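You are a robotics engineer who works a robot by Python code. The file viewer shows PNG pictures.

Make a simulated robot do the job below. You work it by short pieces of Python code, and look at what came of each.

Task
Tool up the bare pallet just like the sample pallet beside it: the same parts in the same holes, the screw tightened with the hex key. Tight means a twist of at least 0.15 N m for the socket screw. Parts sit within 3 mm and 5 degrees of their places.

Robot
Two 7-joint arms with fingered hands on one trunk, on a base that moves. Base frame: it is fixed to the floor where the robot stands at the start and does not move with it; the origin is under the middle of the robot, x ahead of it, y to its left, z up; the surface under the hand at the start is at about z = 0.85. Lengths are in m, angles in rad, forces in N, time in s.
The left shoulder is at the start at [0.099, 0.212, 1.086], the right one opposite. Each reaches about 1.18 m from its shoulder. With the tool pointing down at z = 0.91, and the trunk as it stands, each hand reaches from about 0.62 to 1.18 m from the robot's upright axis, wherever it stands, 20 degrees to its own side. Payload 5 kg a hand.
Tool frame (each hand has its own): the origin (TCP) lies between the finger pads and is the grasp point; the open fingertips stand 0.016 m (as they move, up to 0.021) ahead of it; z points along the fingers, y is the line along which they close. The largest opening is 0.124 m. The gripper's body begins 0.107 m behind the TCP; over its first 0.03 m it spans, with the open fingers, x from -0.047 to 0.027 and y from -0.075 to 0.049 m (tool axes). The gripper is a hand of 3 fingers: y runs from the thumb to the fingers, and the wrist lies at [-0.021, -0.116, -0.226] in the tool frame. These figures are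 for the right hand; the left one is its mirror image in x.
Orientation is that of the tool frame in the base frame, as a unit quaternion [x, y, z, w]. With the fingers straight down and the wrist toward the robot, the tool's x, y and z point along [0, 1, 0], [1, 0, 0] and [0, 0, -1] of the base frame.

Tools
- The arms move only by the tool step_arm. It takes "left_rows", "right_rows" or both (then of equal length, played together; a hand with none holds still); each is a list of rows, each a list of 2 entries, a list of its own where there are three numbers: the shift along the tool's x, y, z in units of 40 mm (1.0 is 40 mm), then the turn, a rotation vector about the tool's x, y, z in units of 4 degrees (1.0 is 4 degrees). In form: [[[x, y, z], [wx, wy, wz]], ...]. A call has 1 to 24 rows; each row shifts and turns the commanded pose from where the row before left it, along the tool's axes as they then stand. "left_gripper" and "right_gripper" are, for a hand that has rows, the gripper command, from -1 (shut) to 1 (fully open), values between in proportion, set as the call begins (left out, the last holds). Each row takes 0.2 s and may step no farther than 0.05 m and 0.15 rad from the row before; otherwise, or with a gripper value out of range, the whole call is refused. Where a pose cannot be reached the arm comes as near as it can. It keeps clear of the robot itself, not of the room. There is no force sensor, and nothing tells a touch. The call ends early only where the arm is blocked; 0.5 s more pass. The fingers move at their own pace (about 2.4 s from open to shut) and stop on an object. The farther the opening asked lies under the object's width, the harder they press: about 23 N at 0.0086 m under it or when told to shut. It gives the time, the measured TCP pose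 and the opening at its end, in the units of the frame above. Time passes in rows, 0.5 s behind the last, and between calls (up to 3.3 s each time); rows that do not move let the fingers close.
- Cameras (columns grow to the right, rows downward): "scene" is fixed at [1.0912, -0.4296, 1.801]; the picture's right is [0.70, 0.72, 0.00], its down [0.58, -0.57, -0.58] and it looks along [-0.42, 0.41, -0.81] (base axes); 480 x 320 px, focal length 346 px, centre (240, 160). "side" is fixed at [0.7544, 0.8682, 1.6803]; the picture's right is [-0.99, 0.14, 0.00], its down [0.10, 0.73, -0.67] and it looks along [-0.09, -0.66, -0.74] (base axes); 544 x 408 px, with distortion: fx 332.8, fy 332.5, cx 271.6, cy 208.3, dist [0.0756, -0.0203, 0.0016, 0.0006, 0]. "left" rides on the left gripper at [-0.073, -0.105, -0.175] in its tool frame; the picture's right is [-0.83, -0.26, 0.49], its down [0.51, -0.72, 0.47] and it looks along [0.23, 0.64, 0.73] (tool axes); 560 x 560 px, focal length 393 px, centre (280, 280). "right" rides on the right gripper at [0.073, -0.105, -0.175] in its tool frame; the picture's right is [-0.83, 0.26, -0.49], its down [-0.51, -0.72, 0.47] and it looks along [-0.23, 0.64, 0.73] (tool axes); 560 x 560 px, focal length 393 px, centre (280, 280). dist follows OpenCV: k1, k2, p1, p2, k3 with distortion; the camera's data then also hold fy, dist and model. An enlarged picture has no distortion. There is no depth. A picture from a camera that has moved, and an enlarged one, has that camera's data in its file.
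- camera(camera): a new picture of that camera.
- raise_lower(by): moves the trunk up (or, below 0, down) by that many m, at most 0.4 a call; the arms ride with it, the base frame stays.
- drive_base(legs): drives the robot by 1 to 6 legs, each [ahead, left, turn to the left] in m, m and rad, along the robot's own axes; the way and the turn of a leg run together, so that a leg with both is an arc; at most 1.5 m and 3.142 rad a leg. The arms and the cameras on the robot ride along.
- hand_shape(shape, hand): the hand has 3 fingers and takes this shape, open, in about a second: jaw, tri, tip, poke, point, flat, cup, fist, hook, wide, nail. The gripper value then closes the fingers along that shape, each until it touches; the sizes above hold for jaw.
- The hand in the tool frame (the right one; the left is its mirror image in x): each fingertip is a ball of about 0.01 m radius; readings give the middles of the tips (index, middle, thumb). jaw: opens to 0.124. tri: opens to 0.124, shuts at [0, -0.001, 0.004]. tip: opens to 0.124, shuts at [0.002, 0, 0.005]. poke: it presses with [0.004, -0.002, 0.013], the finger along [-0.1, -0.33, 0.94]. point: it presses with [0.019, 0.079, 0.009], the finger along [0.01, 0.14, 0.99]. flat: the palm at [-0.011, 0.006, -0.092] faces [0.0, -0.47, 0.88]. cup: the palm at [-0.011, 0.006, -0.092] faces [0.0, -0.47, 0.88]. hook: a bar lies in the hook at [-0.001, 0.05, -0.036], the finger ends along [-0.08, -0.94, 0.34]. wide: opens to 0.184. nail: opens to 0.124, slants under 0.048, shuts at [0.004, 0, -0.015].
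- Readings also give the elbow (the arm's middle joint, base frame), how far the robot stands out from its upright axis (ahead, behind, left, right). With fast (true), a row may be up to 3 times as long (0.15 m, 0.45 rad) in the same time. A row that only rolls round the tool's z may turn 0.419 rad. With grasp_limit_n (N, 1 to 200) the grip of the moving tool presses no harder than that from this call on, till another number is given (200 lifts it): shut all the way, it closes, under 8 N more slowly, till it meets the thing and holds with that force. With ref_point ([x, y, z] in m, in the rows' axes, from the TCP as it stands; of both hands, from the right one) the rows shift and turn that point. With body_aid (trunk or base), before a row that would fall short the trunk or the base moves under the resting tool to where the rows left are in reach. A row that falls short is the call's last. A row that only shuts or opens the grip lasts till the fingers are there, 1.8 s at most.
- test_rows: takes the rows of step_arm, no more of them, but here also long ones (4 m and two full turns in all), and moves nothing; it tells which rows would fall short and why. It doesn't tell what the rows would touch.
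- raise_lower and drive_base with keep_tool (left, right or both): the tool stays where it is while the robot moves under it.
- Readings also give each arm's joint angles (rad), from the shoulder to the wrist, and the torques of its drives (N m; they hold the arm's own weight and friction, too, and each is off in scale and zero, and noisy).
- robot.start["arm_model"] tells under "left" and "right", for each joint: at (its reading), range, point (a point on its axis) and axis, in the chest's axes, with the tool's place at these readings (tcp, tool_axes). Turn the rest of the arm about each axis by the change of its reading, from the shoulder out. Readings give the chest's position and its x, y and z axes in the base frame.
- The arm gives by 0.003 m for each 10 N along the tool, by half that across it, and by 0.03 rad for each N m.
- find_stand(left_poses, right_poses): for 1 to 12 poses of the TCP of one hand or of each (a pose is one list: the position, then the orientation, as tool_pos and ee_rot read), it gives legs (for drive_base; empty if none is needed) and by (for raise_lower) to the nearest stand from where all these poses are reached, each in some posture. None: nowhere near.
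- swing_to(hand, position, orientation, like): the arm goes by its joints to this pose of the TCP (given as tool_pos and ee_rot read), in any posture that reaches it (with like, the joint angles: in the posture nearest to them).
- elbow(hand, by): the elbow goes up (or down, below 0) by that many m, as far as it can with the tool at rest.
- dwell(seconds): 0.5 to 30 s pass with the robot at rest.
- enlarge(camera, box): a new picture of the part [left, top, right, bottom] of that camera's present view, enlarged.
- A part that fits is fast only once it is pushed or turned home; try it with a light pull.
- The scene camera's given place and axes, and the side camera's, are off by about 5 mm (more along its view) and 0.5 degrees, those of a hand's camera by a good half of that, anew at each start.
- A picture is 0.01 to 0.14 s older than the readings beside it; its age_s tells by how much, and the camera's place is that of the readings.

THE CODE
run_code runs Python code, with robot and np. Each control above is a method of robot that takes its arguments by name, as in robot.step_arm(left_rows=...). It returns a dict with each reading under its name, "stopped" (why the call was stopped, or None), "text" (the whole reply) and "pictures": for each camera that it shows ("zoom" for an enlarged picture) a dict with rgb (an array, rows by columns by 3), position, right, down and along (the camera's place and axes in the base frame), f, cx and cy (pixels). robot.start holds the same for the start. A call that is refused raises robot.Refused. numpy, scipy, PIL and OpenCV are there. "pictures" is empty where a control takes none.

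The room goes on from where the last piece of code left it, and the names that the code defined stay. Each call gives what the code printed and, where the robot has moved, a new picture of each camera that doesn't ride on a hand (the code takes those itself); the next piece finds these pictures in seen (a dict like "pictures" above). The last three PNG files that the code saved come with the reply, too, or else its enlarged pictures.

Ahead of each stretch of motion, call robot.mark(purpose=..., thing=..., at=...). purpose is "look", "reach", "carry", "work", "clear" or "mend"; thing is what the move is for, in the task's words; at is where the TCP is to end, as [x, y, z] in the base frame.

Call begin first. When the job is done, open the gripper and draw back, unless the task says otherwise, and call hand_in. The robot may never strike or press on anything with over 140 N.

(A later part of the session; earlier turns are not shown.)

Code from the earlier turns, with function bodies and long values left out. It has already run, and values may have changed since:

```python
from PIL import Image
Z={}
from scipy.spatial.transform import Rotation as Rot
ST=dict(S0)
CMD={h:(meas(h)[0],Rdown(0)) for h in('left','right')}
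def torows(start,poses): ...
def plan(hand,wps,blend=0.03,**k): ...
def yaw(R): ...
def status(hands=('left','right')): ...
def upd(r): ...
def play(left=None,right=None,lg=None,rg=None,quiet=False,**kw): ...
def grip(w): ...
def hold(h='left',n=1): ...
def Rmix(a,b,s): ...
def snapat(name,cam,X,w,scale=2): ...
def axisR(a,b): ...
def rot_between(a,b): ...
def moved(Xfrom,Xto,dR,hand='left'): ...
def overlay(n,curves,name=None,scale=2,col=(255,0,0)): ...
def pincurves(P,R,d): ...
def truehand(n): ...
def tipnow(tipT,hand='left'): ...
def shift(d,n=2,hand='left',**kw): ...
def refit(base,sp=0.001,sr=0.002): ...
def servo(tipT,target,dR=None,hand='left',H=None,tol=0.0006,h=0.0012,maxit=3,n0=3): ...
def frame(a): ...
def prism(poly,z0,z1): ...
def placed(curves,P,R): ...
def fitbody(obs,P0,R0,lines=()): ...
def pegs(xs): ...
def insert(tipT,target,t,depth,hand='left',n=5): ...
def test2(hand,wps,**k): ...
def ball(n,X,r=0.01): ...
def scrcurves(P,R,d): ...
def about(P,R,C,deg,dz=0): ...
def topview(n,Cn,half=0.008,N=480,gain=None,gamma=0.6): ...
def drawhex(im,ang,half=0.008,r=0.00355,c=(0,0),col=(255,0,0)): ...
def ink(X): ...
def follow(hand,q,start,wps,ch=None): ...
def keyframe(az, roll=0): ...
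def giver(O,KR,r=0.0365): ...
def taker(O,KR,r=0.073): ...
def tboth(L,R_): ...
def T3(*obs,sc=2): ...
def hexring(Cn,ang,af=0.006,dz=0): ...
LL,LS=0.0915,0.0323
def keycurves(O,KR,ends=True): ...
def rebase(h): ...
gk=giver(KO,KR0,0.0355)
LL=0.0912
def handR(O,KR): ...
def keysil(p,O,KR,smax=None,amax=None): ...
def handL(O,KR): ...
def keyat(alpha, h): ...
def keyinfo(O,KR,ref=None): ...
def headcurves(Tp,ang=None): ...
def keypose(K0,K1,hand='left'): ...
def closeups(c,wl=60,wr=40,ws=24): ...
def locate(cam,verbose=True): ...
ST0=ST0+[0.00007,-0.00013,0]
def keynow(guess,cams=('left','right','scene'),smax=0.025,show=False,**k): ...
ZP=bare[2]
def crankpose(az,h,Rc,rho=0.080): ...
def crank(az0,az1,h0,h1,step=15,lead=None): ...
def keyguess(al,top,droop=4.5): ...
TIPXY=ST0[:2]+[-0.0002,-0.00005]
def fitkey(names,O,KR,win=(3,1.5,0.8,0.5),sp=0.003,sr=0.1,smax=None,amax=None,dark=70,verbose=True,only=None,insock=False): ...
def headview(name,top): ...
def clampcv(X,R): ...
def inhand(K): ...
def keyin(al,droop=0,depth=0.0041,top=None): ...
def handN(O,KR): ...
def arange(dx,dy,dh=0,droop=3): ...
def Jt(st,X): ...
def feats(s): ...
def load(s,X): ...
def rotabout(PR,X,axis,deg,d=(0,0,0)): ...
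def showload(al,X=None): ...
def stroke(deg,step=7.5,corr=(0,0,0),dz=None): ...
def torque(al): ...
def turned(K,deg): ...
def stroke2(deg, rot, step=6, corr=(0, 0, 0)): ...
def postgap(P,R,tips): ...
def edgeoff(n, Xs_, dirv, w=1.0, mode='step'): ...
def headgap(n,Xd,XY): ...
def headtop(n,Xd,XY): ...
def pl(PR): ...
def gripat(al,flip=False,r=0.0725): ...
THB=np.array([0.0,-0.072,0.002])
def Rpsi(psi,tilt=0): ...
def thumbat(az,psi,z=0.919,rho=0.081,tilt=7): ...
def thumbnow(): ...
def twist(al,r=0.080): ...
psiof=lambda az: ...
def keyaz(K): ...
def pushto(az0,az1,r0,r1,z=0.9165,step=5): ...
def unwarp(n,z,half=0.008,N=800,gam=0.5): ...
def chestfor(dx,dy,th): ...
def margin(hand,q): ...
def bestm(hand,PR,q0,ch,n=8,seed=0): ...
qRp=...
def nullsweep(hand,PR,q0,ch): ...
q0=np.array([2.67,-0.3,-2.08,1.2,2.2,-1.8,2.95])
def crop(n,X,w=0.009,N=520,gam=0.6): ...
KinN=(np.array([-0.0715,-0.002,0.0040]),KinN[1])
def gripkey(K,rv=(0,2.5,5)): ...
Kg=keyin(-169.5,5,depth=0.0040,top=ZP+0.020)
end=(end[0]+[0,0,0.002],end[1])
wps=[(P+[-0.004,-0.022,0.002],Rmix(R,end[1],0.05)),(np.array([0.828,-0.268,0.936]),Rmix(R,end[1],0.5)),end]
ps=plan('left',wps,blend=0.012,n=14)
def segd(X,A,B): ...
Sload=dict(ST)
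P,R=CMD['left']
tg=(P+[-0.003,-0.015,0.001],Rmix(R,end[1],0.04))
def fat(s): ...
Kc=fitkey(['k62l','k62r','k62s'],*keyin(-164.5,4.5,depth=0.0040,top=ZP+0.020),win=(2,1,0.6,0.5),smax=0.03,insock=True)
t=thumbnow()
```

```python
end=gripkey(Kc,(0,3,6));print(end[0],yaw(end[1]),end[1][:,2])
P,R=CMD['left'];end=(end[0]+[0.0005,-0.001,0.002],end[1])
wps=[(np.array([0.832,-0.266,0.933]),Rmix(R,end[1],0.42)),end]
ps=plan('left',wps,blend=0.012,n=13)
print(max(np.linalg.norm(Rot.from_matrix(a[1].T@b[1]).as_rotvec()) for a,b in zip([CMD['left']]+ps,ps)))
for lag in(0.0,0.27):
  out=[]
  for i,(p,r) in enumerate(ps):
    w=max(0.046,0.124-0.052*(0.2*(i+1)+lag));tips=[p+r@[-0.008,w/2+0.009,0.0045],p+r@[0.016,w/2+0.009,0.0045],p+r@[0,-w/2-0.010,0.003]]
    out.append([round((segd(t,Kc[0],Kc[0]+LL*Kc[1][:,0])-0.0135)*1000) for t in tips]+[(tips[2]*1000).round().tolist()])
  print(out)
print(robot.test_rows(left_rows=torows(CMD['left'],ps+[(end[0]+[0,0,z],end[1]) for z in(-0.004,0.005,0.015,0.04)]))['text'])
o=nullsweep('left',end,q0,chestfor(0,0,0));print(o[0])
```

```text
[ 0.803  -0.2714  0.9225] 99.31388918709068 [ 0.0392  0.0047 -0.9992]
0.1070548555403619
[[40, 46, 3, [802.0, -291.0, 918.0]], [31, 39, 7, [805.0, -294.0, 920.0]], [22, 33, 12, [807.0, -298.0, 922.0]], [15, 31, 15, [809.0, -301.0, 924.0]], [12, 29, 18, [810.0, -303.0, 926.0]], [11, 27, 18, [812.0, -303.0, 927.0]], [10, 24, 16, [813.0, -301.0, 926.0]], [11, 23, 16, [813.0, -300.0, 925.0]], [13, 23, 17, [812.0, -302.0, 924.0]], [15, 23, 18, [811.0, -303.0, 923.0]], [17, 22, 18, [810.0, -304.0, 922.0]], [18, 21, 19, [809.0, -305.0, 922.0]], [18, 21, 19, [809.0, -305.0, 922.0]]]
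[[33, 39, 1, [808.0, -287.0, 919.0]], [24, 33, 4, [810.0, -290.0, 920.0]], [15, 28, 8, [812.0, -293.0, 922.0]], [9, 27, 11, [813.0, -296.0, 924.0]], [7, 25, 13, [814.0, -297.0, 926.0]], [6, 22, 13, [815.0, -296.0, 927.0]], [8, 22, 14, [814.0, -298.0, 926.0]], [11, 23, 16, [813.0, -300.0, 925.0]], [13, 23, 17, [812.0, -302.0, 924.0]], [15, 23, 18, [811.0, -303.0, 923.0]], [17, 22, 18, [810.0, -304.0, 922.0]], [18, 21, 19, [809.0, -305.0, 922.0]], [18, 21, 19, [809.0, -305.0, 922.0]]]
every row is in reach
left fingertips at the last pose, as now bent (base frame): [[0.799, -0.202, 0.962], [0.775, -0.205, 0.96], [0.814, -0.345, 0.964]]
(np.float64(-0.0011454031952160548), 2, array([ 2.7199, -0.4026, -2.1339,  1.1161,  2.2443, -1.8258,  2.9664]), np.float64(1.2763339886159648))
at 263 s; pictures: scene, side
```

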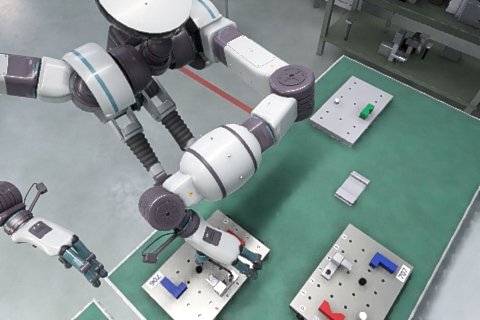

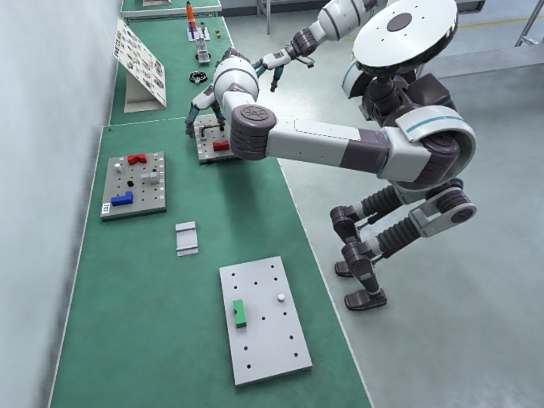

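```python
end=gripkey(Kc,(0,2.5,3));print(yaw(end[1]))
res=[]
for dz in(-0.15,-0.08,0,0.08,0.15):
    for b in [(0,0,0),(-0.08,0,0),(0,-0.12,0),(-0.06,-0.12,0),(0,-0.22,0),(-0.06,-0.22,0),(0,-0.22,0.15)]:
        cp,cR=chestfor(*b);o=nullsweep('left',end,q0,(cp+[0,0,dz],cR))
        if o:print(dz,b,'%.2f j%d'%o[0][:2],o[0][2].round(2))
```

```text
102.30789219421544
-0.15 (0, 0, 0) -0.00 j2 [ 2.89 -0.4  -2.1   0.99  2.36 -2.    2.88]
-0.15 (-0.08, 0, 0) -0.10 j6 [ 2.73 -0.5  -2.16  0.61  2.2  -2.11  2.66]
-0.15 (0, -0.12, 0) 0.03 j1 [ 2.94 -0.13 -2.07  1.35  2.29 -1.91  2.95]
-0.15 (-0.06, -0.12, 0) 0.06 j1 [ 2.9  -0.2  -2.17  1.16  2.27 -1.92  2.8 ]
-0.15 (0, -0.22, 0) 0.01 j7 [ 2.92  0.09 -2.02  1.56  2.18 -1.92  2.99]
-0.15 (-0.06, -0.22, 0) 0.06 j6 [ 2.87  0.05 -2.06  1.39  2.11 -1.95  2.86]
-0.15 (0, -0.22, 0.15) 0.07 j1 [ 2.9  -0.07 -1.96  1.45  2.16 -1.93  2.92]
-0.08 (0, 0, 0) 0.01 j2 [ 2.8  -0.39 -2.09  1.06  2.3  -1.92  2.96]
-0.08 (-0.08, 0, 0) -0.05 j2 [ 2.64 -0.45 -2.08  0.73  2.1  -2.05  2.78]
-0.08 (0, -0.12, 0) 0.03 j1 [ 2.94 -0.19 -2.19  1.41  2.34 -1.76  2.95]
-0.08 (-0.06, -0.12, 0) 0.12 j1 [ 2.84 -0.2  -2.2   1.23  2.25 -1.83  2.86]
-0.08 (0, -0.22, 0) 0.01 j1 [ 2.96  0.02 -2.2   1.62  2.24 -1.72  2.97]
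-0.08 (-0.06, -0.22, 0) 0.10 j1 [ 2.87  0.   -2.19  1.45  2.16 -1.79  2.88]
-0.08 (0, -0.22, 0.15) 0.06 j1 [ 2.91 -0.12 -2.09  1.51  2.2  -1.77  2.93]
0 (0, 0, 0) -0.01 j7 [ 2.72 -0.4  -2.14  1.11  2.27 -1.83  3.01]
0 (-0.08, 0, 0) -0.01 j6 [ 2.49 -0.41 -1.98  0.79  1.93 -2.02  2.87]
0 (0, -0.12, 0) 0.05 j1 [ 2.91 -0.26 -2.32  1.45  2.39 -1.59  2.95]
0 (-0.06, -0.12, 0) 0.14 j7 [ 2.82 -0.26 -2.33  1.27  2.31 -1.67  2.86]
0 (0, -0.22, 0) 0.03 j7 [ 2.93 -0.07 -2.33  1.65  2.27 -1.55  2.97]
0 (-0.06, -0.22, 0) 0.11 j7 [ 2.85 -0.07 -2.33  1.49  2.2  -1.62  2.89]
0 (0, -0.22, 0.15) 0.07 j7 [ 2.89 -0.2  -2.22  1.54  2.24 -1.6   2.94]
0.08 (0, 0, 0) -0.05 j7 [ 2.62 -0.43 -2.2   1.12  2.23 -1.74  3.05]
0.08 (-0.08, 0, 0) 0.00 j2 [ 2.35 -0.4  -1.94  0.8   1.79 -1.99  2.92]
0.08 (0, -0.12, 0) 0.04 j2 [ 2.87 -0.36 -2.45  1.46  2.44 -1.45  2.94]
0.08 (-0.06, -0.12, 0) 0.09 j7 [ 2.72 -0.29 -2.38  1.28  2.28 -1.58  2.91]
0.08 (0, -0.22, 0) 0.05 j1 [ 2.92 -0.2  -2.49  1.66  2.35 -1.35  2.94]
0.08 (-0.06, -0.22, 0) 0.11 j3 [ 2.8  -0.16 -2.46  1.49  2.25 -1.46  2.89]
0.08 (0, -0.22, 0.15) 0.08 j2 [ 2.88 -0.32 -2.39  1.55  2.32 -1.41  2.91]
0.15 (0, 0, 0) -0.06 j7 [ 2.52 -0.46 -2.26  1.09  2.19 -1.68  3.07]
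0.15 (-0.08, 0, 0) 0.00 j2 [ 2.19 -0.4  -1.85  0.77  1.59 -1.99  2.93]
0.15 (0, -0.12, 0) 0.01 j2 [ 2.77 -0.4  -2.5   1.44  2.41 -1.37  2.97]
0.15 (-0.06, -0.12, 0) 0.06 j7 [ 2.63 -0.32 -2.44  1.26  2.25 -1.51  2.94]
0.15 (0, -0.22, 0) 0.02 j7 [ 2.82 -0.25 -2.54  1.64  2.31 -1.27  2.99]
0.15 (-0.06, -0.22, 0) 0.06 j3 [ 2.71 -0.19 -2.51  1.48  2.22 -1.39  2.93]
0.15 (0, -0.22, 0.15) 0.03 j2 [ 2.78 -0.37 -2.44  1.53  2.28 -1.34  2.95]
at 263 s; pictures: none, as the robot has not moved
```

```python
for b in [(-0.06,-0.10,0),(-0.06,-0.12,0),(-0.07,-0.15,0),(-0.08,-0.12,0),(-0.05,-0.14,0.1),(-0.07,-0.17,0.15),(-0.07,-0.22,0.25)]:
    ch=chestfor(*b);o=nullsweep('left',end,q0,ch);r=nullsweep('right',gk,qRp,ch);r2=nullsweep('right',(gk[0]+[0,0,0.06],gk[1]),qRp,ch)
    print(b,'L %.2f j%d'%o[0][:2],o[0][2].round(2),('R %.2f j%d'%r[0][:2],r[0][2].round(2)) if r else None,('%.2f'%r2[0][0]) if r2 else None)
for n in Z:
    s=Z[n].get('st',{})
    if 'time_s' in s and 130<s['time_s']<160:print(n,s['time_s'],s['left_tool_pos'],s['left_joint angles'],s['left_grip_width'],'|',s['right_tool_pos'],s['right_joint angles'],s['right_grip_width'])
```

```text
(-0.06, -0.1, 0) L 0.12 j7 [ 2.78 -0.28 -2.29  1.22  2.28 -1.72  2.88] ('R 0.31 j2', array([ 2.21, -0.09, -1.56,  1.21, -2.18,  1.36, -1.87])) 0.30
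(-0.06, -0.12, 0) L 0.14 j7 [ 2.82 -0.26 -2.33  1.27  2.31 -1.67  2.86] ('R 0.26 j2', array([ 2.21, -0.14, -1.57,  1.16, -2.17,  1.36, -1.88])) 0.26
(-0.07, -0.15, 0) L 0.14 j1 [ 2.82 -0.22 -2.35  1.31  2.29 -1.65  2.85] ('R 0.18 j2', array([ 2.21, -0.22, -1.57,  1.03, -2.16,  1.33, -1.91])) 0.18
(-0.08, -0.12, 0) L 0.15 j2 [ 2.77 -0.25 -2.31  1.2   2.26 -1.72  2.85] ('R 0.24 j2', array([ 2.21, -0.16, -1.57,  1.09, -2.16,  1.33, -1.92])) 0.24
(-0.05, -0.14, 0.1) L 0.11 j2 [ 2.77 -0.29 -2.21  1.26  2.22 -1.72  2.89] ('R 0.36 j2', array([ 2.2 , -0.04, -1.56,  1.24, -2.19,  1.4 , -1.82])) 0.36
(-0.07, -0.17, 0.15) L 0.12 j7 [ 2.67 -0.25 -2.08  1.22  2.05 -1.82  2.88] ('R 0.35 j2', array([ 2.21, -0.05, -1.56,  1.13, -2.19,  1.38, -1.85])) 0.35
(-0.07, -0.22, 0.25) L 0.14 j2 [ 2.65 -0.26 -2.02  1.24  1.97 -1.84  2.85] ('R 0.38 j2', array([ 2.2 , -0.02, -1.56,  1.08, -2.19,  1.39, -1.83])) 0.37
d2 154.0 [0.8798, 0.0856, 0.9873] [2.046, 0.625, -1.11, 1.241, 2.11, -1.243, -0.934] 0.0011 | [0.8259, -0.0067, 1.011] [1.765, 0.492, -0.672, 1.456, -1.426, 1.63, -0.934] 0.0214
a1 132.1 [0.8794, -0.2512, 0.9693] [2.297, 0.073, -1.485, 1.211, 1.237, -1.166, 0.681] 0.1192 | [0.6118, -0.5113, 0.9382] [1.503, 1.951, -1.061, 2.225, -2.047, 0.204, -2.724] 0.1237
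a2 132.1 [0.8794, -0.2512, 0.9693] [2.297, 0.073, -1.485, 1.211, 1.237, -1.166, 0.681] 0.1192 | [0.6118, -0.5113, 0.9382] [1.503, 1.951, -1.061, 2.225, -2.047, 0.204, -2.724] 0.1237
l_v52 132.1 [0.8794, -0.2512, 0.9693] [2.297, 0.073, -1.485, 1.211, 1.237, -1.166, 0.681] 0.1192 | [0.6118, -0.5113, 0.9382] [1.503, 1.951, -1.061, 2.225, -2.047, 0.204, -2.724] 0.1237
l_v52_0 132.1 [0.8794, -0.2512, 0.9693] [2.297, 0.073, -1.485, 1.211, 1.237, -1.166, 0.681] 0.1192 | [0.6118, -0.5113, 0.9382] [1.503, 1.951, -1.061, 2.225, -2.047, 0.204, -2.724] 0.1237
l_v52_1 132.1 [0.8794, -0.2512, 0.9693] [2.297, 0.073, -1.485, 1.211, 1.237, -1.166, 0.681] 0.1192 | [0.6118, -0.5113, 0.9382] [1.503, 1.951, -1.061, 2.225, -2.047, 0.204, -2.724] 0.1237
l_v52_2 132.1 [0.8794, -0.2512, 0.9693] [2.297, 0.073, -1.485, 1.211, 1.237, -1.166, 0.681] 0.1192 | [0.6118, -0.5113, 0.9382] [1.503, 1.951, -1.061, 2.225, -2.047, 0.204, -2.724] 0.1237
l_v52_3 132.1 [0.8794, -0.2512, 0.9693] [2.297, 0.073, -1.485, 1.211, 1.237, -1.166, 0.681] 0.1192 | [0.6118, -0.5113, 0.9382] [1.503, 1.951, -1.061, 2.225, -2.047, 0.204, -2.724] 0.1237
l_v52_4 132.1 [0.8794, -0.2512, 0.9693] [2.297, 0.073, -1.485, 1.211, 1.237, -1.166, 0.681] 0.1192 | [0.6118, -0.5113, 0.9382] [1.503, 1.951, -1.061, 2.225, -2.047, 0.204, -2.724] 0.1237
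r_v53 132.1 [0.8794, -0.2512, 0.9693] [2.297, 0.073, -1.485, 1.211, 1.237, -1.166, 0.681] 0.1192 | [0.6118, -0.5113, 0.9382] [1.503, 1.951, -1.061, 2.225, -2.047, 0.204, -2.724] 0.1237
r_v53_0 132.1 [0.8794, -0.2512, 0.9693] [2.297, 0.073, -1.485, 1.211, 1.237, -1.166, 0.681] 0.1192 | [0.6118, -0.5113, 0.9382] [1.503, 1.951, -1.061, 2.225, -2.047, 0.204, -2.724] 0.1237
r_v53_1 132.1 [0.8794, -0.2512, 0.9693] [2.297, 0.073, -1.485, 1.211, 1.237, -1.166, 0.681] 0.1192 | [0.6118, -0.5113, 0.9382] [1.503, 1.951, -1.061, 2.225, -2.047, 0.204, -2.724] 0.1237
a3 132.1 [0.8794, -0.2512, 0.9693] [2.297, 0.073, -1.485, 1.211, 1.237, -1.166, 0.681] 0.1192 | [0.6118, -0.5113, 0.9382] [1.503, 1.951, -1.061, 2.225, -2.047, 0.204, -2.724] 0.1237
a3b 132.1 [0.8794, -0.2512, 0.9693] [2.297, 0.073, -1.485, 1.211, 1.237, -1.166, 0.681] 0.1192 | [0.6118, -0.5113, 0.9382] [1.503, 1.951, -1.061, 2.225, -2.047, 0.204, -2.724] 0.1237
b0 137.5 [0.8686, 0.4415, 0.9879] [2.175, 0.941, -1.216, 1.107, 1.918, -1.459, -0.89] 0.0301 | [0.9208, 0.2121, 0.9112] [2.063, 0.005, -1.216, 1.143, -2.381, 1.454, -2.19] 0.0274
b1 137.5 [0.8686, 0.4415, 0.9879] [2.175, 0.941, -1.216, 1.107, 1.918, -1.459, -0.89] 0.0301 | [0.9208, 0.2121, 0.9112] [2.063, 0.005, -1.216, 1.143, -2.381, 1.454, -2.19] 0.0274
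b2 137.5 [0.8686, 0.4415, 0.9879] [2.175, 0.941, -1.216, 1.107, 1.918, -1.459, -0.89] 0.0301 | [0.9208, 0.2121, 0.9112] [2.063, 0.005, -1.216, 1.143, -2.381, 1.454, -2.19] 0.0274
b3 138.9 [0.8686, 0.4415, 0.988] [2.176, 0.941, -1.216, 1.107, 1.918, -1.459, -0.89] 0.0301 | [0.9161, 0.2159, 0.8707] [2.019, 0.019, -1.25, 1.169, -2.402, 1.417, -2.166] 0.0274
b4 138.9 [0.8686, 0.4415, 0.988] [2.176, 0.941, -1.216, 1.107, 1.918, -1.459, -0.89] 0.0301 | [0.9161, 0.2159, 0.8707] [2.019, 0.019, -1.25, 1.169, -2.402, 1.417, -2.166] 0.0274
b5 140.8 [0.8686, 0.4415, 0.9879] [2.176, 0.941, -1.216, 1.107, 1.918, -1.459, -0.89] 0.0301 | [0.9161, 0.2159, 0.8704] [2.019, 0.019, -1.25, 1.169, -2.402, 1.417, -2.166] 0.0033
b6 140.8 [0.8686, 0.4415, 0.9879] [2.176, 0.941, -1.216, 1.107, 1.918, -1.459, -0.89] 0.0301 | [0.9161, 0.2159, 0.8704] [2.019, 0.019, -1.25, 1.169, -2.402, 1.417, -2.166] 0.0033
b7 141.8 [0.8687, 0.4415, 0.9879] [2.176, 0.941, -1.216, 1.107, 1.918, -1.459, -0.89] 0.0301 | [0.9169, 0.2138, 0.8899] [2.042, 0.017, -1.241, 1.168, -2.386, 1.433, -2.171] 0.0021
b8 141.8 [0.8687, 0.4415, 0.9879] [2.176, 0.941, -1.216, 1.107, 1.918, -1.459, -0.89] 0.0301 | [0.9169, 0.2138, 0.8899] [2.042, 0.017, -1.241, 1.168, -2.386, 1.433, -2.171] 0.0021
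c0 146.9 [0.9073, 0.1062, 1.0243] [2.103, 0.578, -1.094, 1.096, 2.126, -1.332, -0.977] 0.0301 | [0.8469, 0.0784, 0.9798] [1.724, 0.367, -0.696, 1.388, -1.459, 1.515, -0.834] 0.0028
c1 146.9 [0.9073, 0.1062, 1.0243] [2.103, 0.578, -1.094, 1.096, 2.126, -1.332, -0.977] 0.0301 | [0.8469, 0.0784, 0.9798] [1.724, 0.367, -0.696, 1.388, -1.459, 1.515, -0.834] 0.0028
c2 146.9 [0.9073, 0.1062, 1.0243] [2.103, 0.578, -1.094, 1.096, 2.126, -1.332, -0.977] 0.0301 | [0.8469, 0.0784, 0.9798] [1.724, 0.367, -0.696, 1.388, -1.459, 1.515, -0.834] 0.0028
c3 146.9 [0.9073, 0.1062, 1.0243] [2.103, 0.578, -1.094, 1.096, 2.126, -1.332, -0.977] 0.0301 | [0.8469, 0.0784, 0.9798] [1.724, 0.367, -0.696, 1.388, -1.459, 1.515, -0.834] 0.0028
c4 148.3 [0.8909, 0.0888, 0.9873] [2.054, 0.607, -1.114, 1.197, 2.115, -1.257, -0.956] 0.0301 | [0.8468, 0.0783, 0.9802] [1.728, 0.367, -0.695, 1.388, -1.459, 1.517, -0.833] 0.0028
c5 148.3 [0.8909, 0.0888, 0.9873] [2.054, 0.607, -1.114, 1.197, 2.115, -1.257, -0.956] 0.0301 | [0.8468, 0.0783, 0.9802] [1.728, 0.367, -0.695, 1.388, -1.459, 1.517, -0.833] 0.0028
c6 148.3 [0.8909, 0.0888, 0.9873] [2.054, 0.607, -1.114, 1.197, 2.115, -1.257, -0.956] 0.0301 | [0.8468, 0.0783, 0.9802] [1.728, 0.367, -0.695, 1.388, -1.459, 1.517, -0.833] 0.0028
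c7 149.3 [0.8798, 0.0857, 0.9874] [2.046, 0.625, -1.11, 1.241, 2.11, -1.241, -0.934] 0.0301 | [0.8469, 0.0782, 0.9797] [1.728, 0.367, -0.696, 1.388, -1.459, 1.517, -0.833] 0.0028
c8 149.3 [0.8798, 0.0857, 0.9874] [2.046, 0.625, -1.11, 1.241, 2.11, -1.241, -0.934] 0.0301 | [0.8469, 0.0782, 0.9797] [1.728, 0.367, -0.696, 1.388, -1.459, 1.517, -0.833] 0.0028
c9 150.9 [0.8798, 0.0854, 0.9875] [2.046, 0.625, -1.11, 1.241, 2.11, -1.243, -0.934] 0.0011 | [0.8467, 0.0786, 0.9799] [1.728, 0.367, -0.696, 1.388, -1.459, 1.517, -0.831] 0.0028
c10 150.9 [0.8798, 0.0854, 0.9875] [2.046, 0.625, -1.11, 1.241, 2.11, -1.243, -0.934] 0.0011 | [0.8467, 0.0786, 0.9799] [1.728, 0.367, -0.696, 1.388, -1.459, 1.517, -0.831] 0.0028
c11 150.9 [0.8798, 0.0854, 0.9875] [2.046, 0.625, -1.11, 1.241, 2.11, -1.243, -0.934] 0.0011 | [0.8467, 0.0786, 0.9799] [1.728, 0.367, -0.696, 1.388, -1.459, 1.517, -0.831] 0.0028
d0 152.3 [0.8798, 0.0857, 0.9874] [2.046, 0.625, -1.11, 1.241, 2.11, -1.243, -0.934] 0.0011 | [0.8468, 0.0782, 0.9799] [1.728, 0.367, -0.696, 1.388, -1.459, 1.517, -0.833] 0.021
d1 152.3 [0.8798, 0.0857, 0.9874] [2.046, 0.625, -1.11, 1.241, 2.11, -1.243, -0.934] 0.0011 | [0.8468, 0.0782, 0.9799] [1.728, 0.367, -0.696, 1.388, -1.459, 1.517, -0.833] 0.021
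at 263 s; pictures: none, as the robot has not moved
```

```python
P,R=CMD['left']
robot.mark(purpose='reach',thing='hex key',at=end[0].tolist())
mid=(np.array([0.828,-0.268,0.956]),Rmix(R,end[1],0.45))
ps=plan('left',[(P+[-0.006,-0.008,0.012],Rmix(R,end[1],0.1)),mid],blend=0.01,n=7)
print(max(np.linalg.norm(Rot.from_matrix(a[1].T@b[1]).as_rotvec()) for a,b in zip([CMD['left']]+ps,ps)))
r=play(left=ps,lg=grip(0.06))
if not r.get('stopped'):
    r=robot.drive_base(legs=[[-0.07,-0.12,0]],keep_tool='left');upd(r);print(r['stopped'],ST['robot x, y, heading'],ST['left_tool_pos'],ST['left_joint angles'],ST['right_tool_pos'])
    c0=CMD['left'];rebase('left');rebase('right');print((CMD['left'][0]-c0[0])*1000)
    locate('left');locate('right')
    Kc=keynow(Kc,insock=True,smax=None,show=True)
    H=truehand(locate('left',False));print('hand-cmd',((H[0]-CMD['left'][0])*1000).round(1))
```

```text
0.11066602896346023
left [ 0.8267 -0.2668  0.957 ] psi 63.7 err mm [-1.3  1.2  1. ] deg [-0.24  0.18 -0.08] grip 0.0585
   tips [[-7.9, 39.6, 4.4], [15.6, 38.6, 5.5], [-0.2, -39.8, 3.4]] q [2.531, -0.237, -1.745, 1.311, 1.536, -2.009, 2.555]
None [0.0699, -0.1186, 0.001] [0.8272, -0.2662, 0.9566] [2.534, -0.009, -1.796, 1.436, 1.463, -1.944, 2.45] [0.5475, -0.6337, 0.9415]
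[-1.2526  2.2116  0.7557]
left 9 holes rms 0.55 [-1.15 -0.5   0.5  -0.26 -0.14  1.82]
right 12 holes rms 0.29 [-0.03 -0.58 -0.03 -0.15  1.17  1.25]
[('k63l', 92), ('k63r', 58), ('k63s', 123)] med res mm 0.03 shift [-0.06  0.01 -0.23] rot [-0.12  0.09 -0.01] thin [0.15 0.23 0.11]
tip-screwtop mm [-0.15 -0.09 -9.06] alpha -164.66 droop 5.12 lean(tip toward n) 0.58
hand-cmd [-0.9  1.7  0.7]
at 269 s; pictures: scene, side, ol.png, or.png, os.png
```

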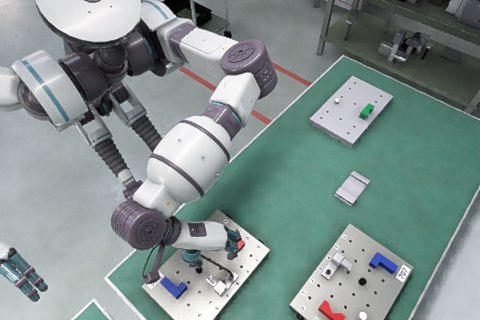

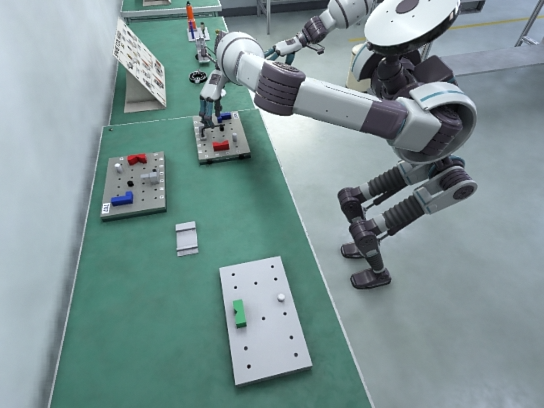

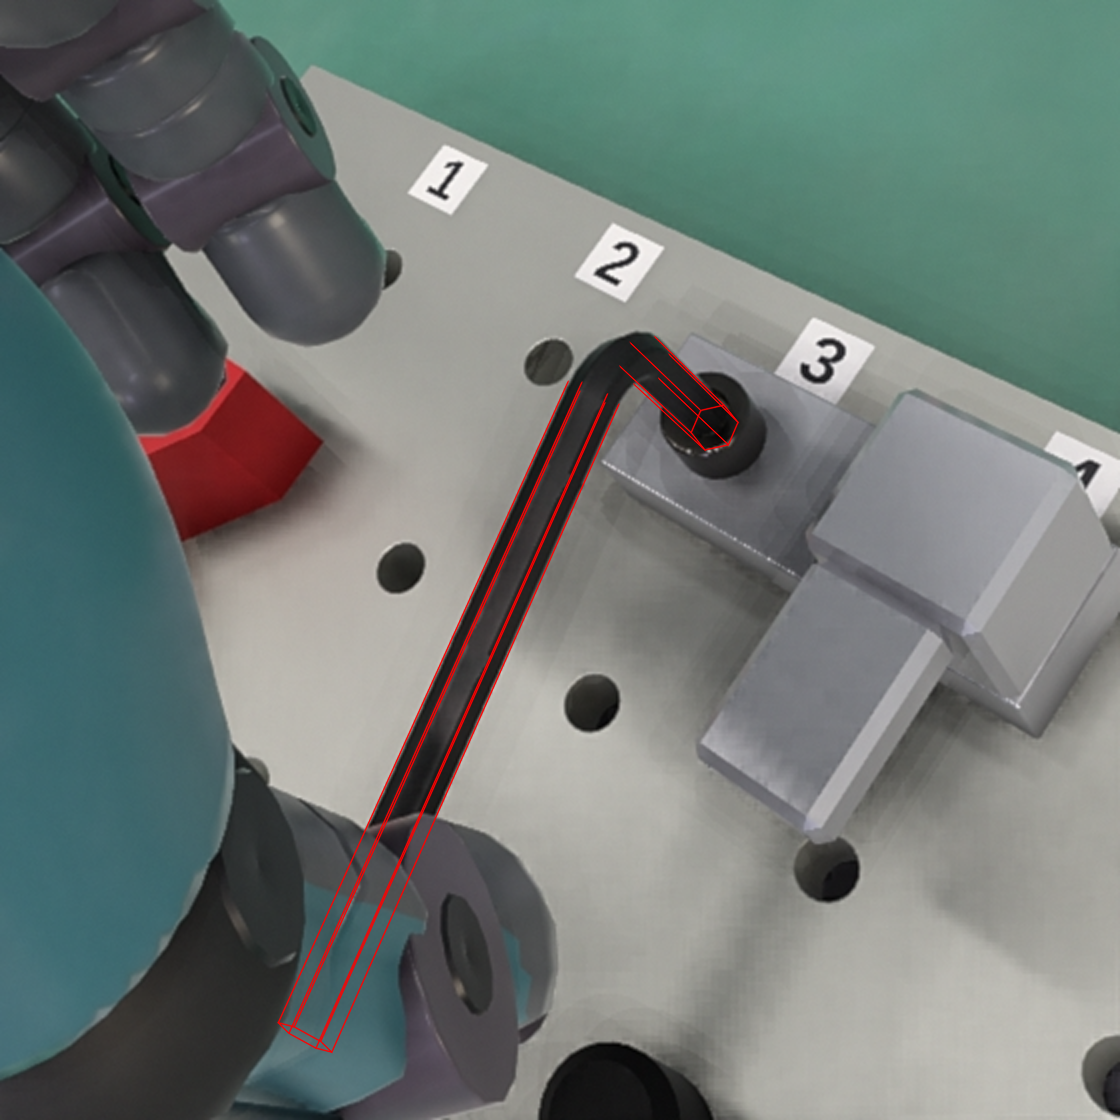

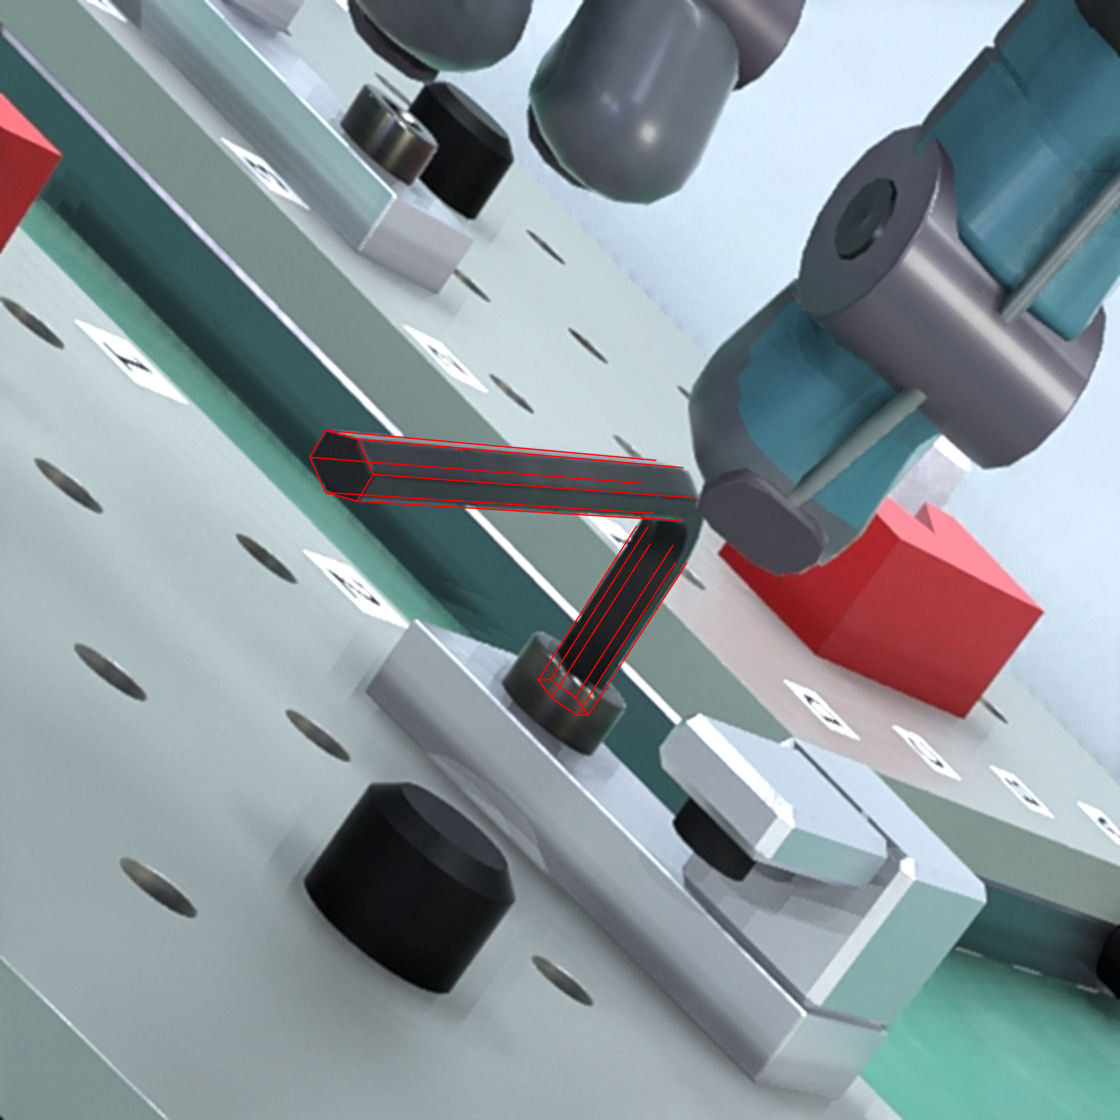

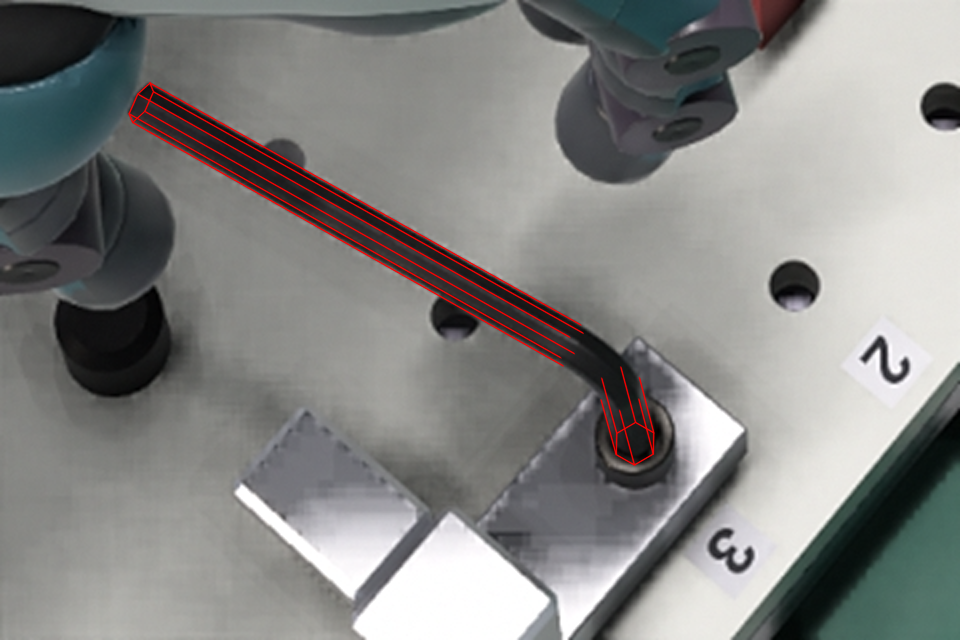

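```python
end=gripkey(Kc,(0,1.5,3));off=np.array([-0.0009,0.0017,0.0007]);tg=(end[0]-off+[0,0,0.0005],end[1])
P,R=CMD['left']
ps=plan('left',[(tg[0]+[0.002,0,0.014],Rmix(R,tg[1],0.92)),tg],blend=0.01,n=10)
t=robot.test_rows(left_rows=torows(CMD['left'],ps))['text'];print(t)
if t.startswith('every'):
    robot.mark(purpose='reach',thing='hex key',at=tg[0].tolist())
    play(left=ps,lg=grip(0.022))
    Kc=keynow(Kc,insock=True,smax=0.03,show=True);k=inhand(Kc)
    pinch=lambda k:[((k[0]+k[1][:,0]*(x-k[0][0])/k[1][0,0])*1000).round(1).tolist() for x in(-0.008,0,0.016)]
    print(pinch(k))
```

```text
every row is in reach
left fingertips at the last pose, as now bent (base frame): [[0.804, -0.234, 0.918], [0.78, -0.238, 0.916], [0.813, -0.314, 0.919]]
left [ 0.8029 -0.275   0.9224] psi 102.1 err mm [-0.8 -1.9  0.2] deg [ 0.21 -0.1  -0.24] grip 0.0216
   tips [[-8.0, 20.3, 5.0], [15.7, 20.8, 5.4], [-0.1, -22.2, 4.3]] q [2.583, -0.133, -1.986, 1.23, 1.951, -1.923, 3.007]
[('k64l', 123), ('k64r', 27), ('k64s', 115)] med res mm 0.03 shift [ 0.24  0.22 -0.51] rot [-0.22  0.05 -0.04] thin [0.11 0.5  0.15]
tip-screwtop mm [ 0.06 -0.   -9.57] alpha -164.68 droop 5.01 lean(tip toward n) 0.78
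corner in hand [-73.5   3.4   3.4] rot [ 0.5 -1.4 -3.4] hand-cmd [-2.6  0.3  0.9]
[[-8.0, -0.5, 5.0], [0.0, -0.9, 5.2], [16.0, -1.9, 5.6]]
at 271 s; pictures: scene, side, ol.png, or.png, os.png
```

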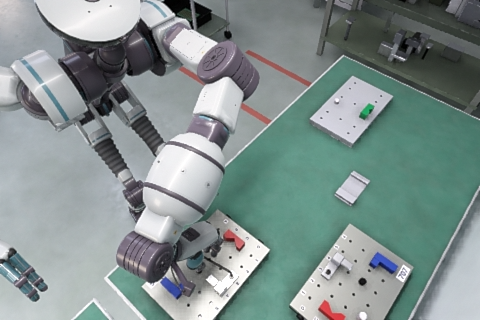

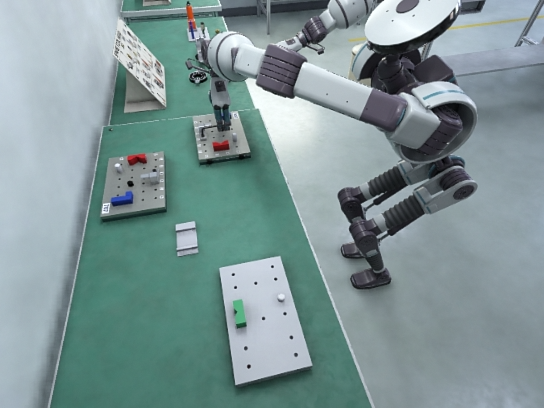

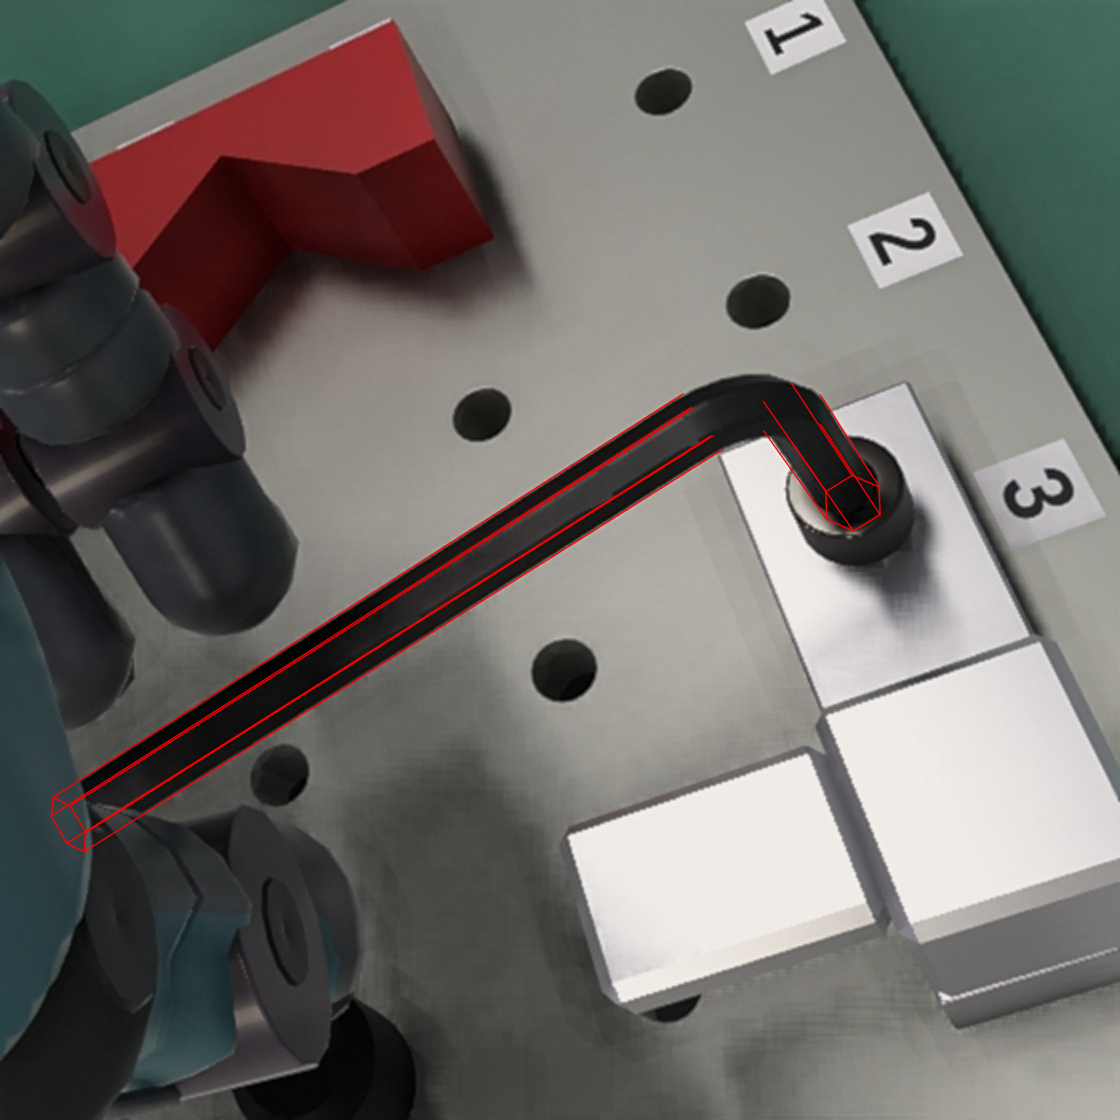

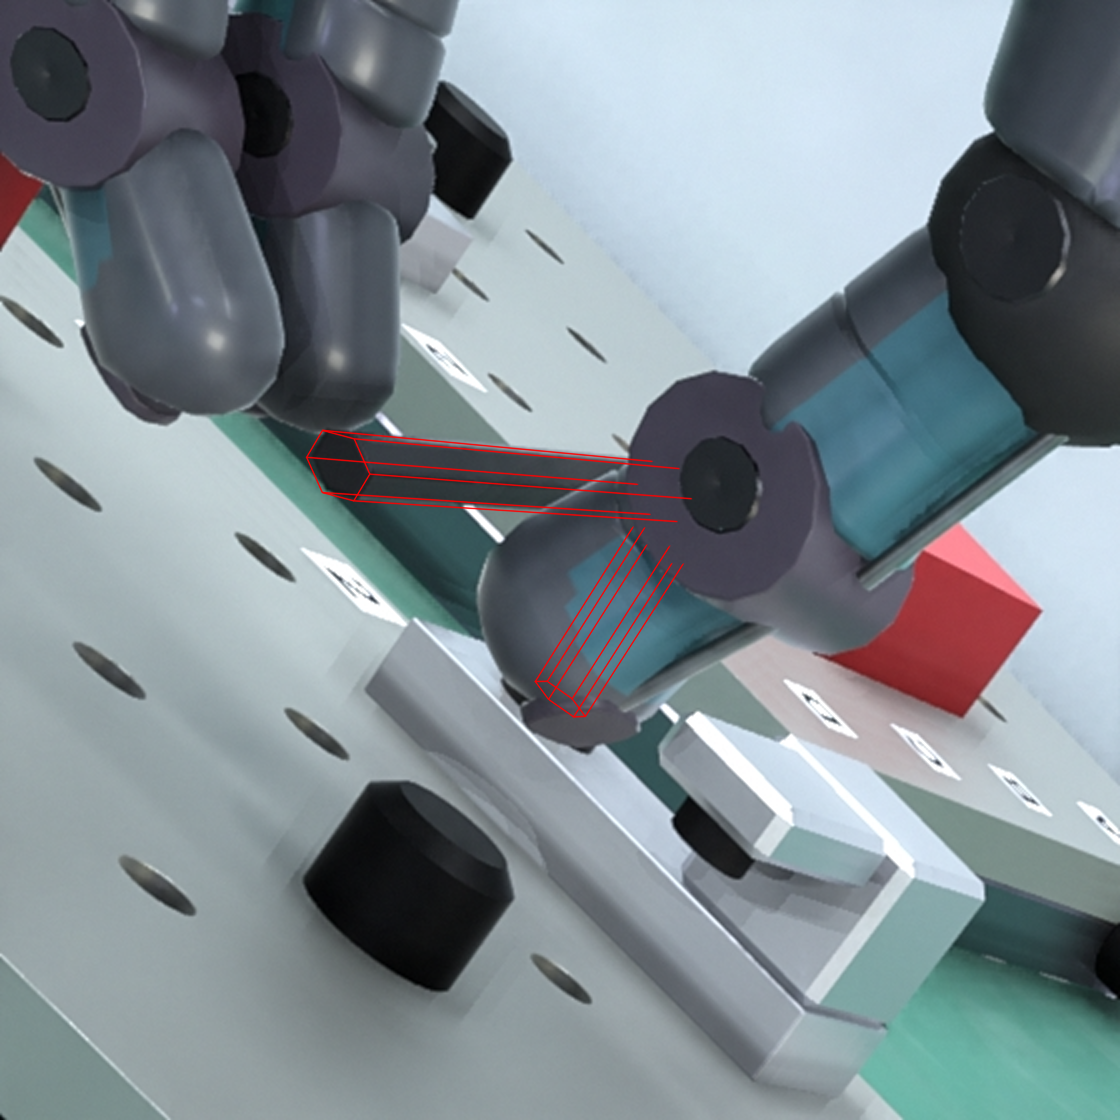

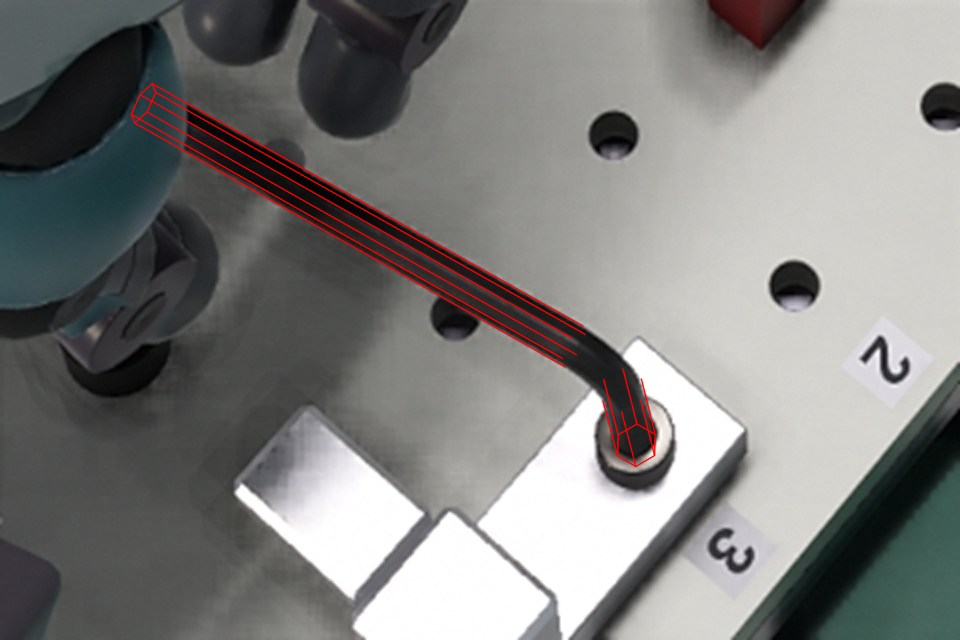

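```python
robot.mark(purpose='reach',thing='hex key',at=CMD['left'][0].tolist())
r=robot.elbow(hand='left',by=0.05);upd(r);print(r['stopped']);status(['left'])
def withz(K,tz):
    tip=K[0]+LS*K[1][:,1];return K[0]+[0,0,ST0[2]+tz-tip[2]],K[1]
Kc=keynow(Kc,insock=True,smax=0.03,show=False)
Ks=withz(Kc,-0.00875);k=inhand(Ks);print(pinch(k));showload(-164.7)
```

```text
None
left [ 0.8032 -0.2747  0.9219] psi 102.1 err mm [-0.5 -1.6 -0.3] deg [ 0.21 -0.1  -0.24] grip 0.0216
   tips [[-8.0, 20.3, 5.0], [15.7, 20.8, 5.4], [-0.1, -22.2, 4.3]] q [2.716, -0.206, -2.189, 1.23, 2.149, -1.78, 2.93]
[('k65l', 122), ('k65r', 38), ('k65s', 117)] med res mm 0.04 shift [ 0.11 -0.07  0.31] rot [ 0.09 -0.05 -0.02] thin [0.11 0.31 0.14]
tip-screwtop mm [ 0.19 -0.02 -9.26] alpha -164.71 droop 5.08 lean(tip toward n) 0.71
corner in hand [-73.3   3.2   1.9] rot [ 0.3 -1.6 -3.4] hand-cmd [-2.3  0.5  0.4]
[[-8.0, -0.7, 3.7], [0.0, -1.1, 3.9], [16.0, -2.1, 4.4]]
force a,up,n [-0.4 -1.  -0.2] res [-0.68 -0.36 -0.65 -0.48 -0.    0.03 -0.04]
at 272 s; pictures: scene, side, 2430_zoom.png, 2431_zoom.png, 2432_zoom.png
```

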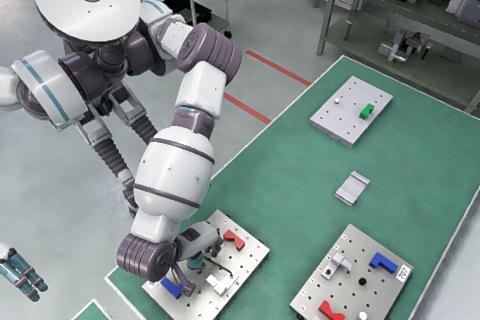

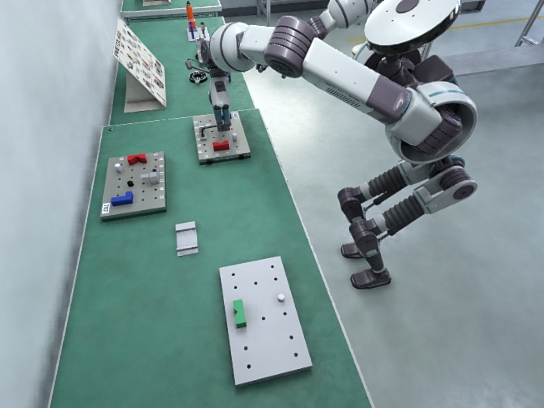

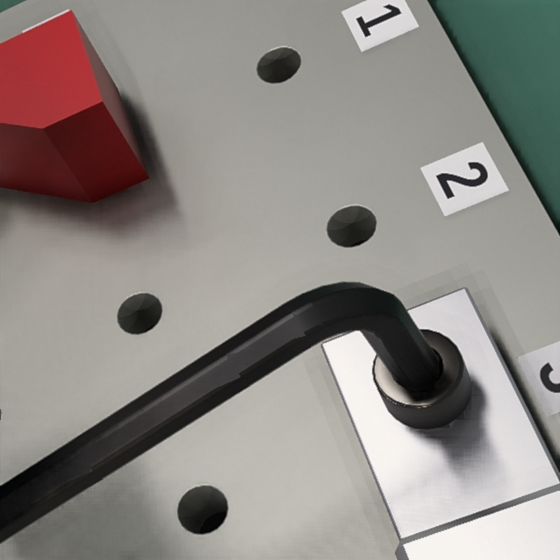

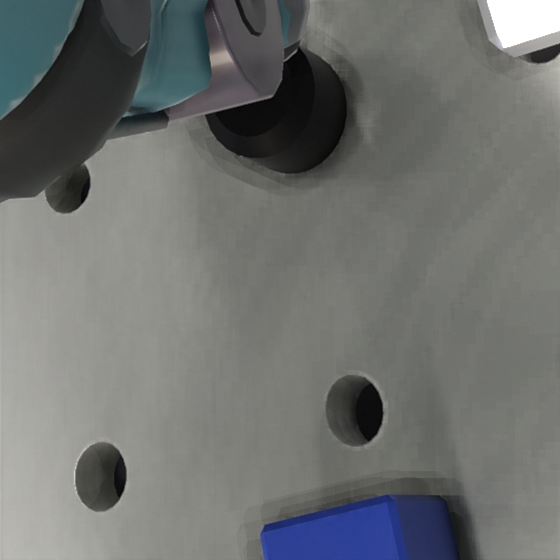

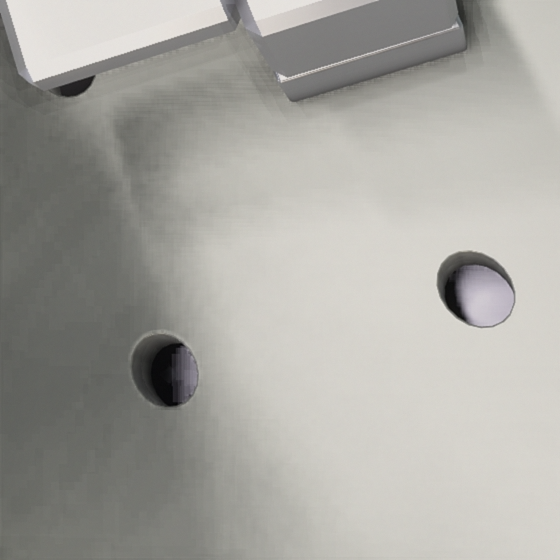

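```python
a=keyframe(-164.7,90)[:,0]
robot.mark(purpose='reach',thing='hex key',at=(CMD['left'][0]-0.001*a).tolist())
shift(-0.001*a+[0,0,0.0004],n=2,lg=-1,grasp_limit_n=20)
play(left=hold('left',1),lg=-1)
Kc=keynow(Ks,insock=True,smax=0.03,show=True);k=inhand(Kc);print(pinch(k));showload(-164.7)
```

```text
left [ 0.8054 -0.2733  0.9233] psi 102.6 err mm [ 0.8 -0.5  0.7] deg [ 0.06 -0.    0.34] grip 0.0012
   tips [[-9.0, 10.4, 5.1], [15.1, 9.1, 5.3], [-0.4, -10.3, 2.8]] q [2.688, -0.187, -2.143, 1.225, 2.107, -1.815, 2.951]
[('k66l', 93), ('k66r', 27), ('k66s', 91)] med res mm 0.02 shift [ 1.21 -0.3  -0.5 ] rot [ 0.66  2.61 -0.28] thin [0.11 0.11 0.1 ]
tip-screwtop mm [-0.06  0.04 -9.34] alpha -165.08 droop 2.74 lean(tip toward n) -0.61
corner in hand [-73.8   1.7   3.1] rot [-1.   0.8 -2.5] hand-cmd [-2.7  0.6  0.7]
[[-8.0, -1.1, 2.2], [0.0, -1.5, 2.1], [16.0, -2.2, 1.9]]
force a,up,n [-3.2 -2.  -0.5] res [-1.13  0.24 -1.83 -0.91 -0.69  0.18  0.08]
at 274 s; pictures: scene, side, ol.png, or.png, os.png
```

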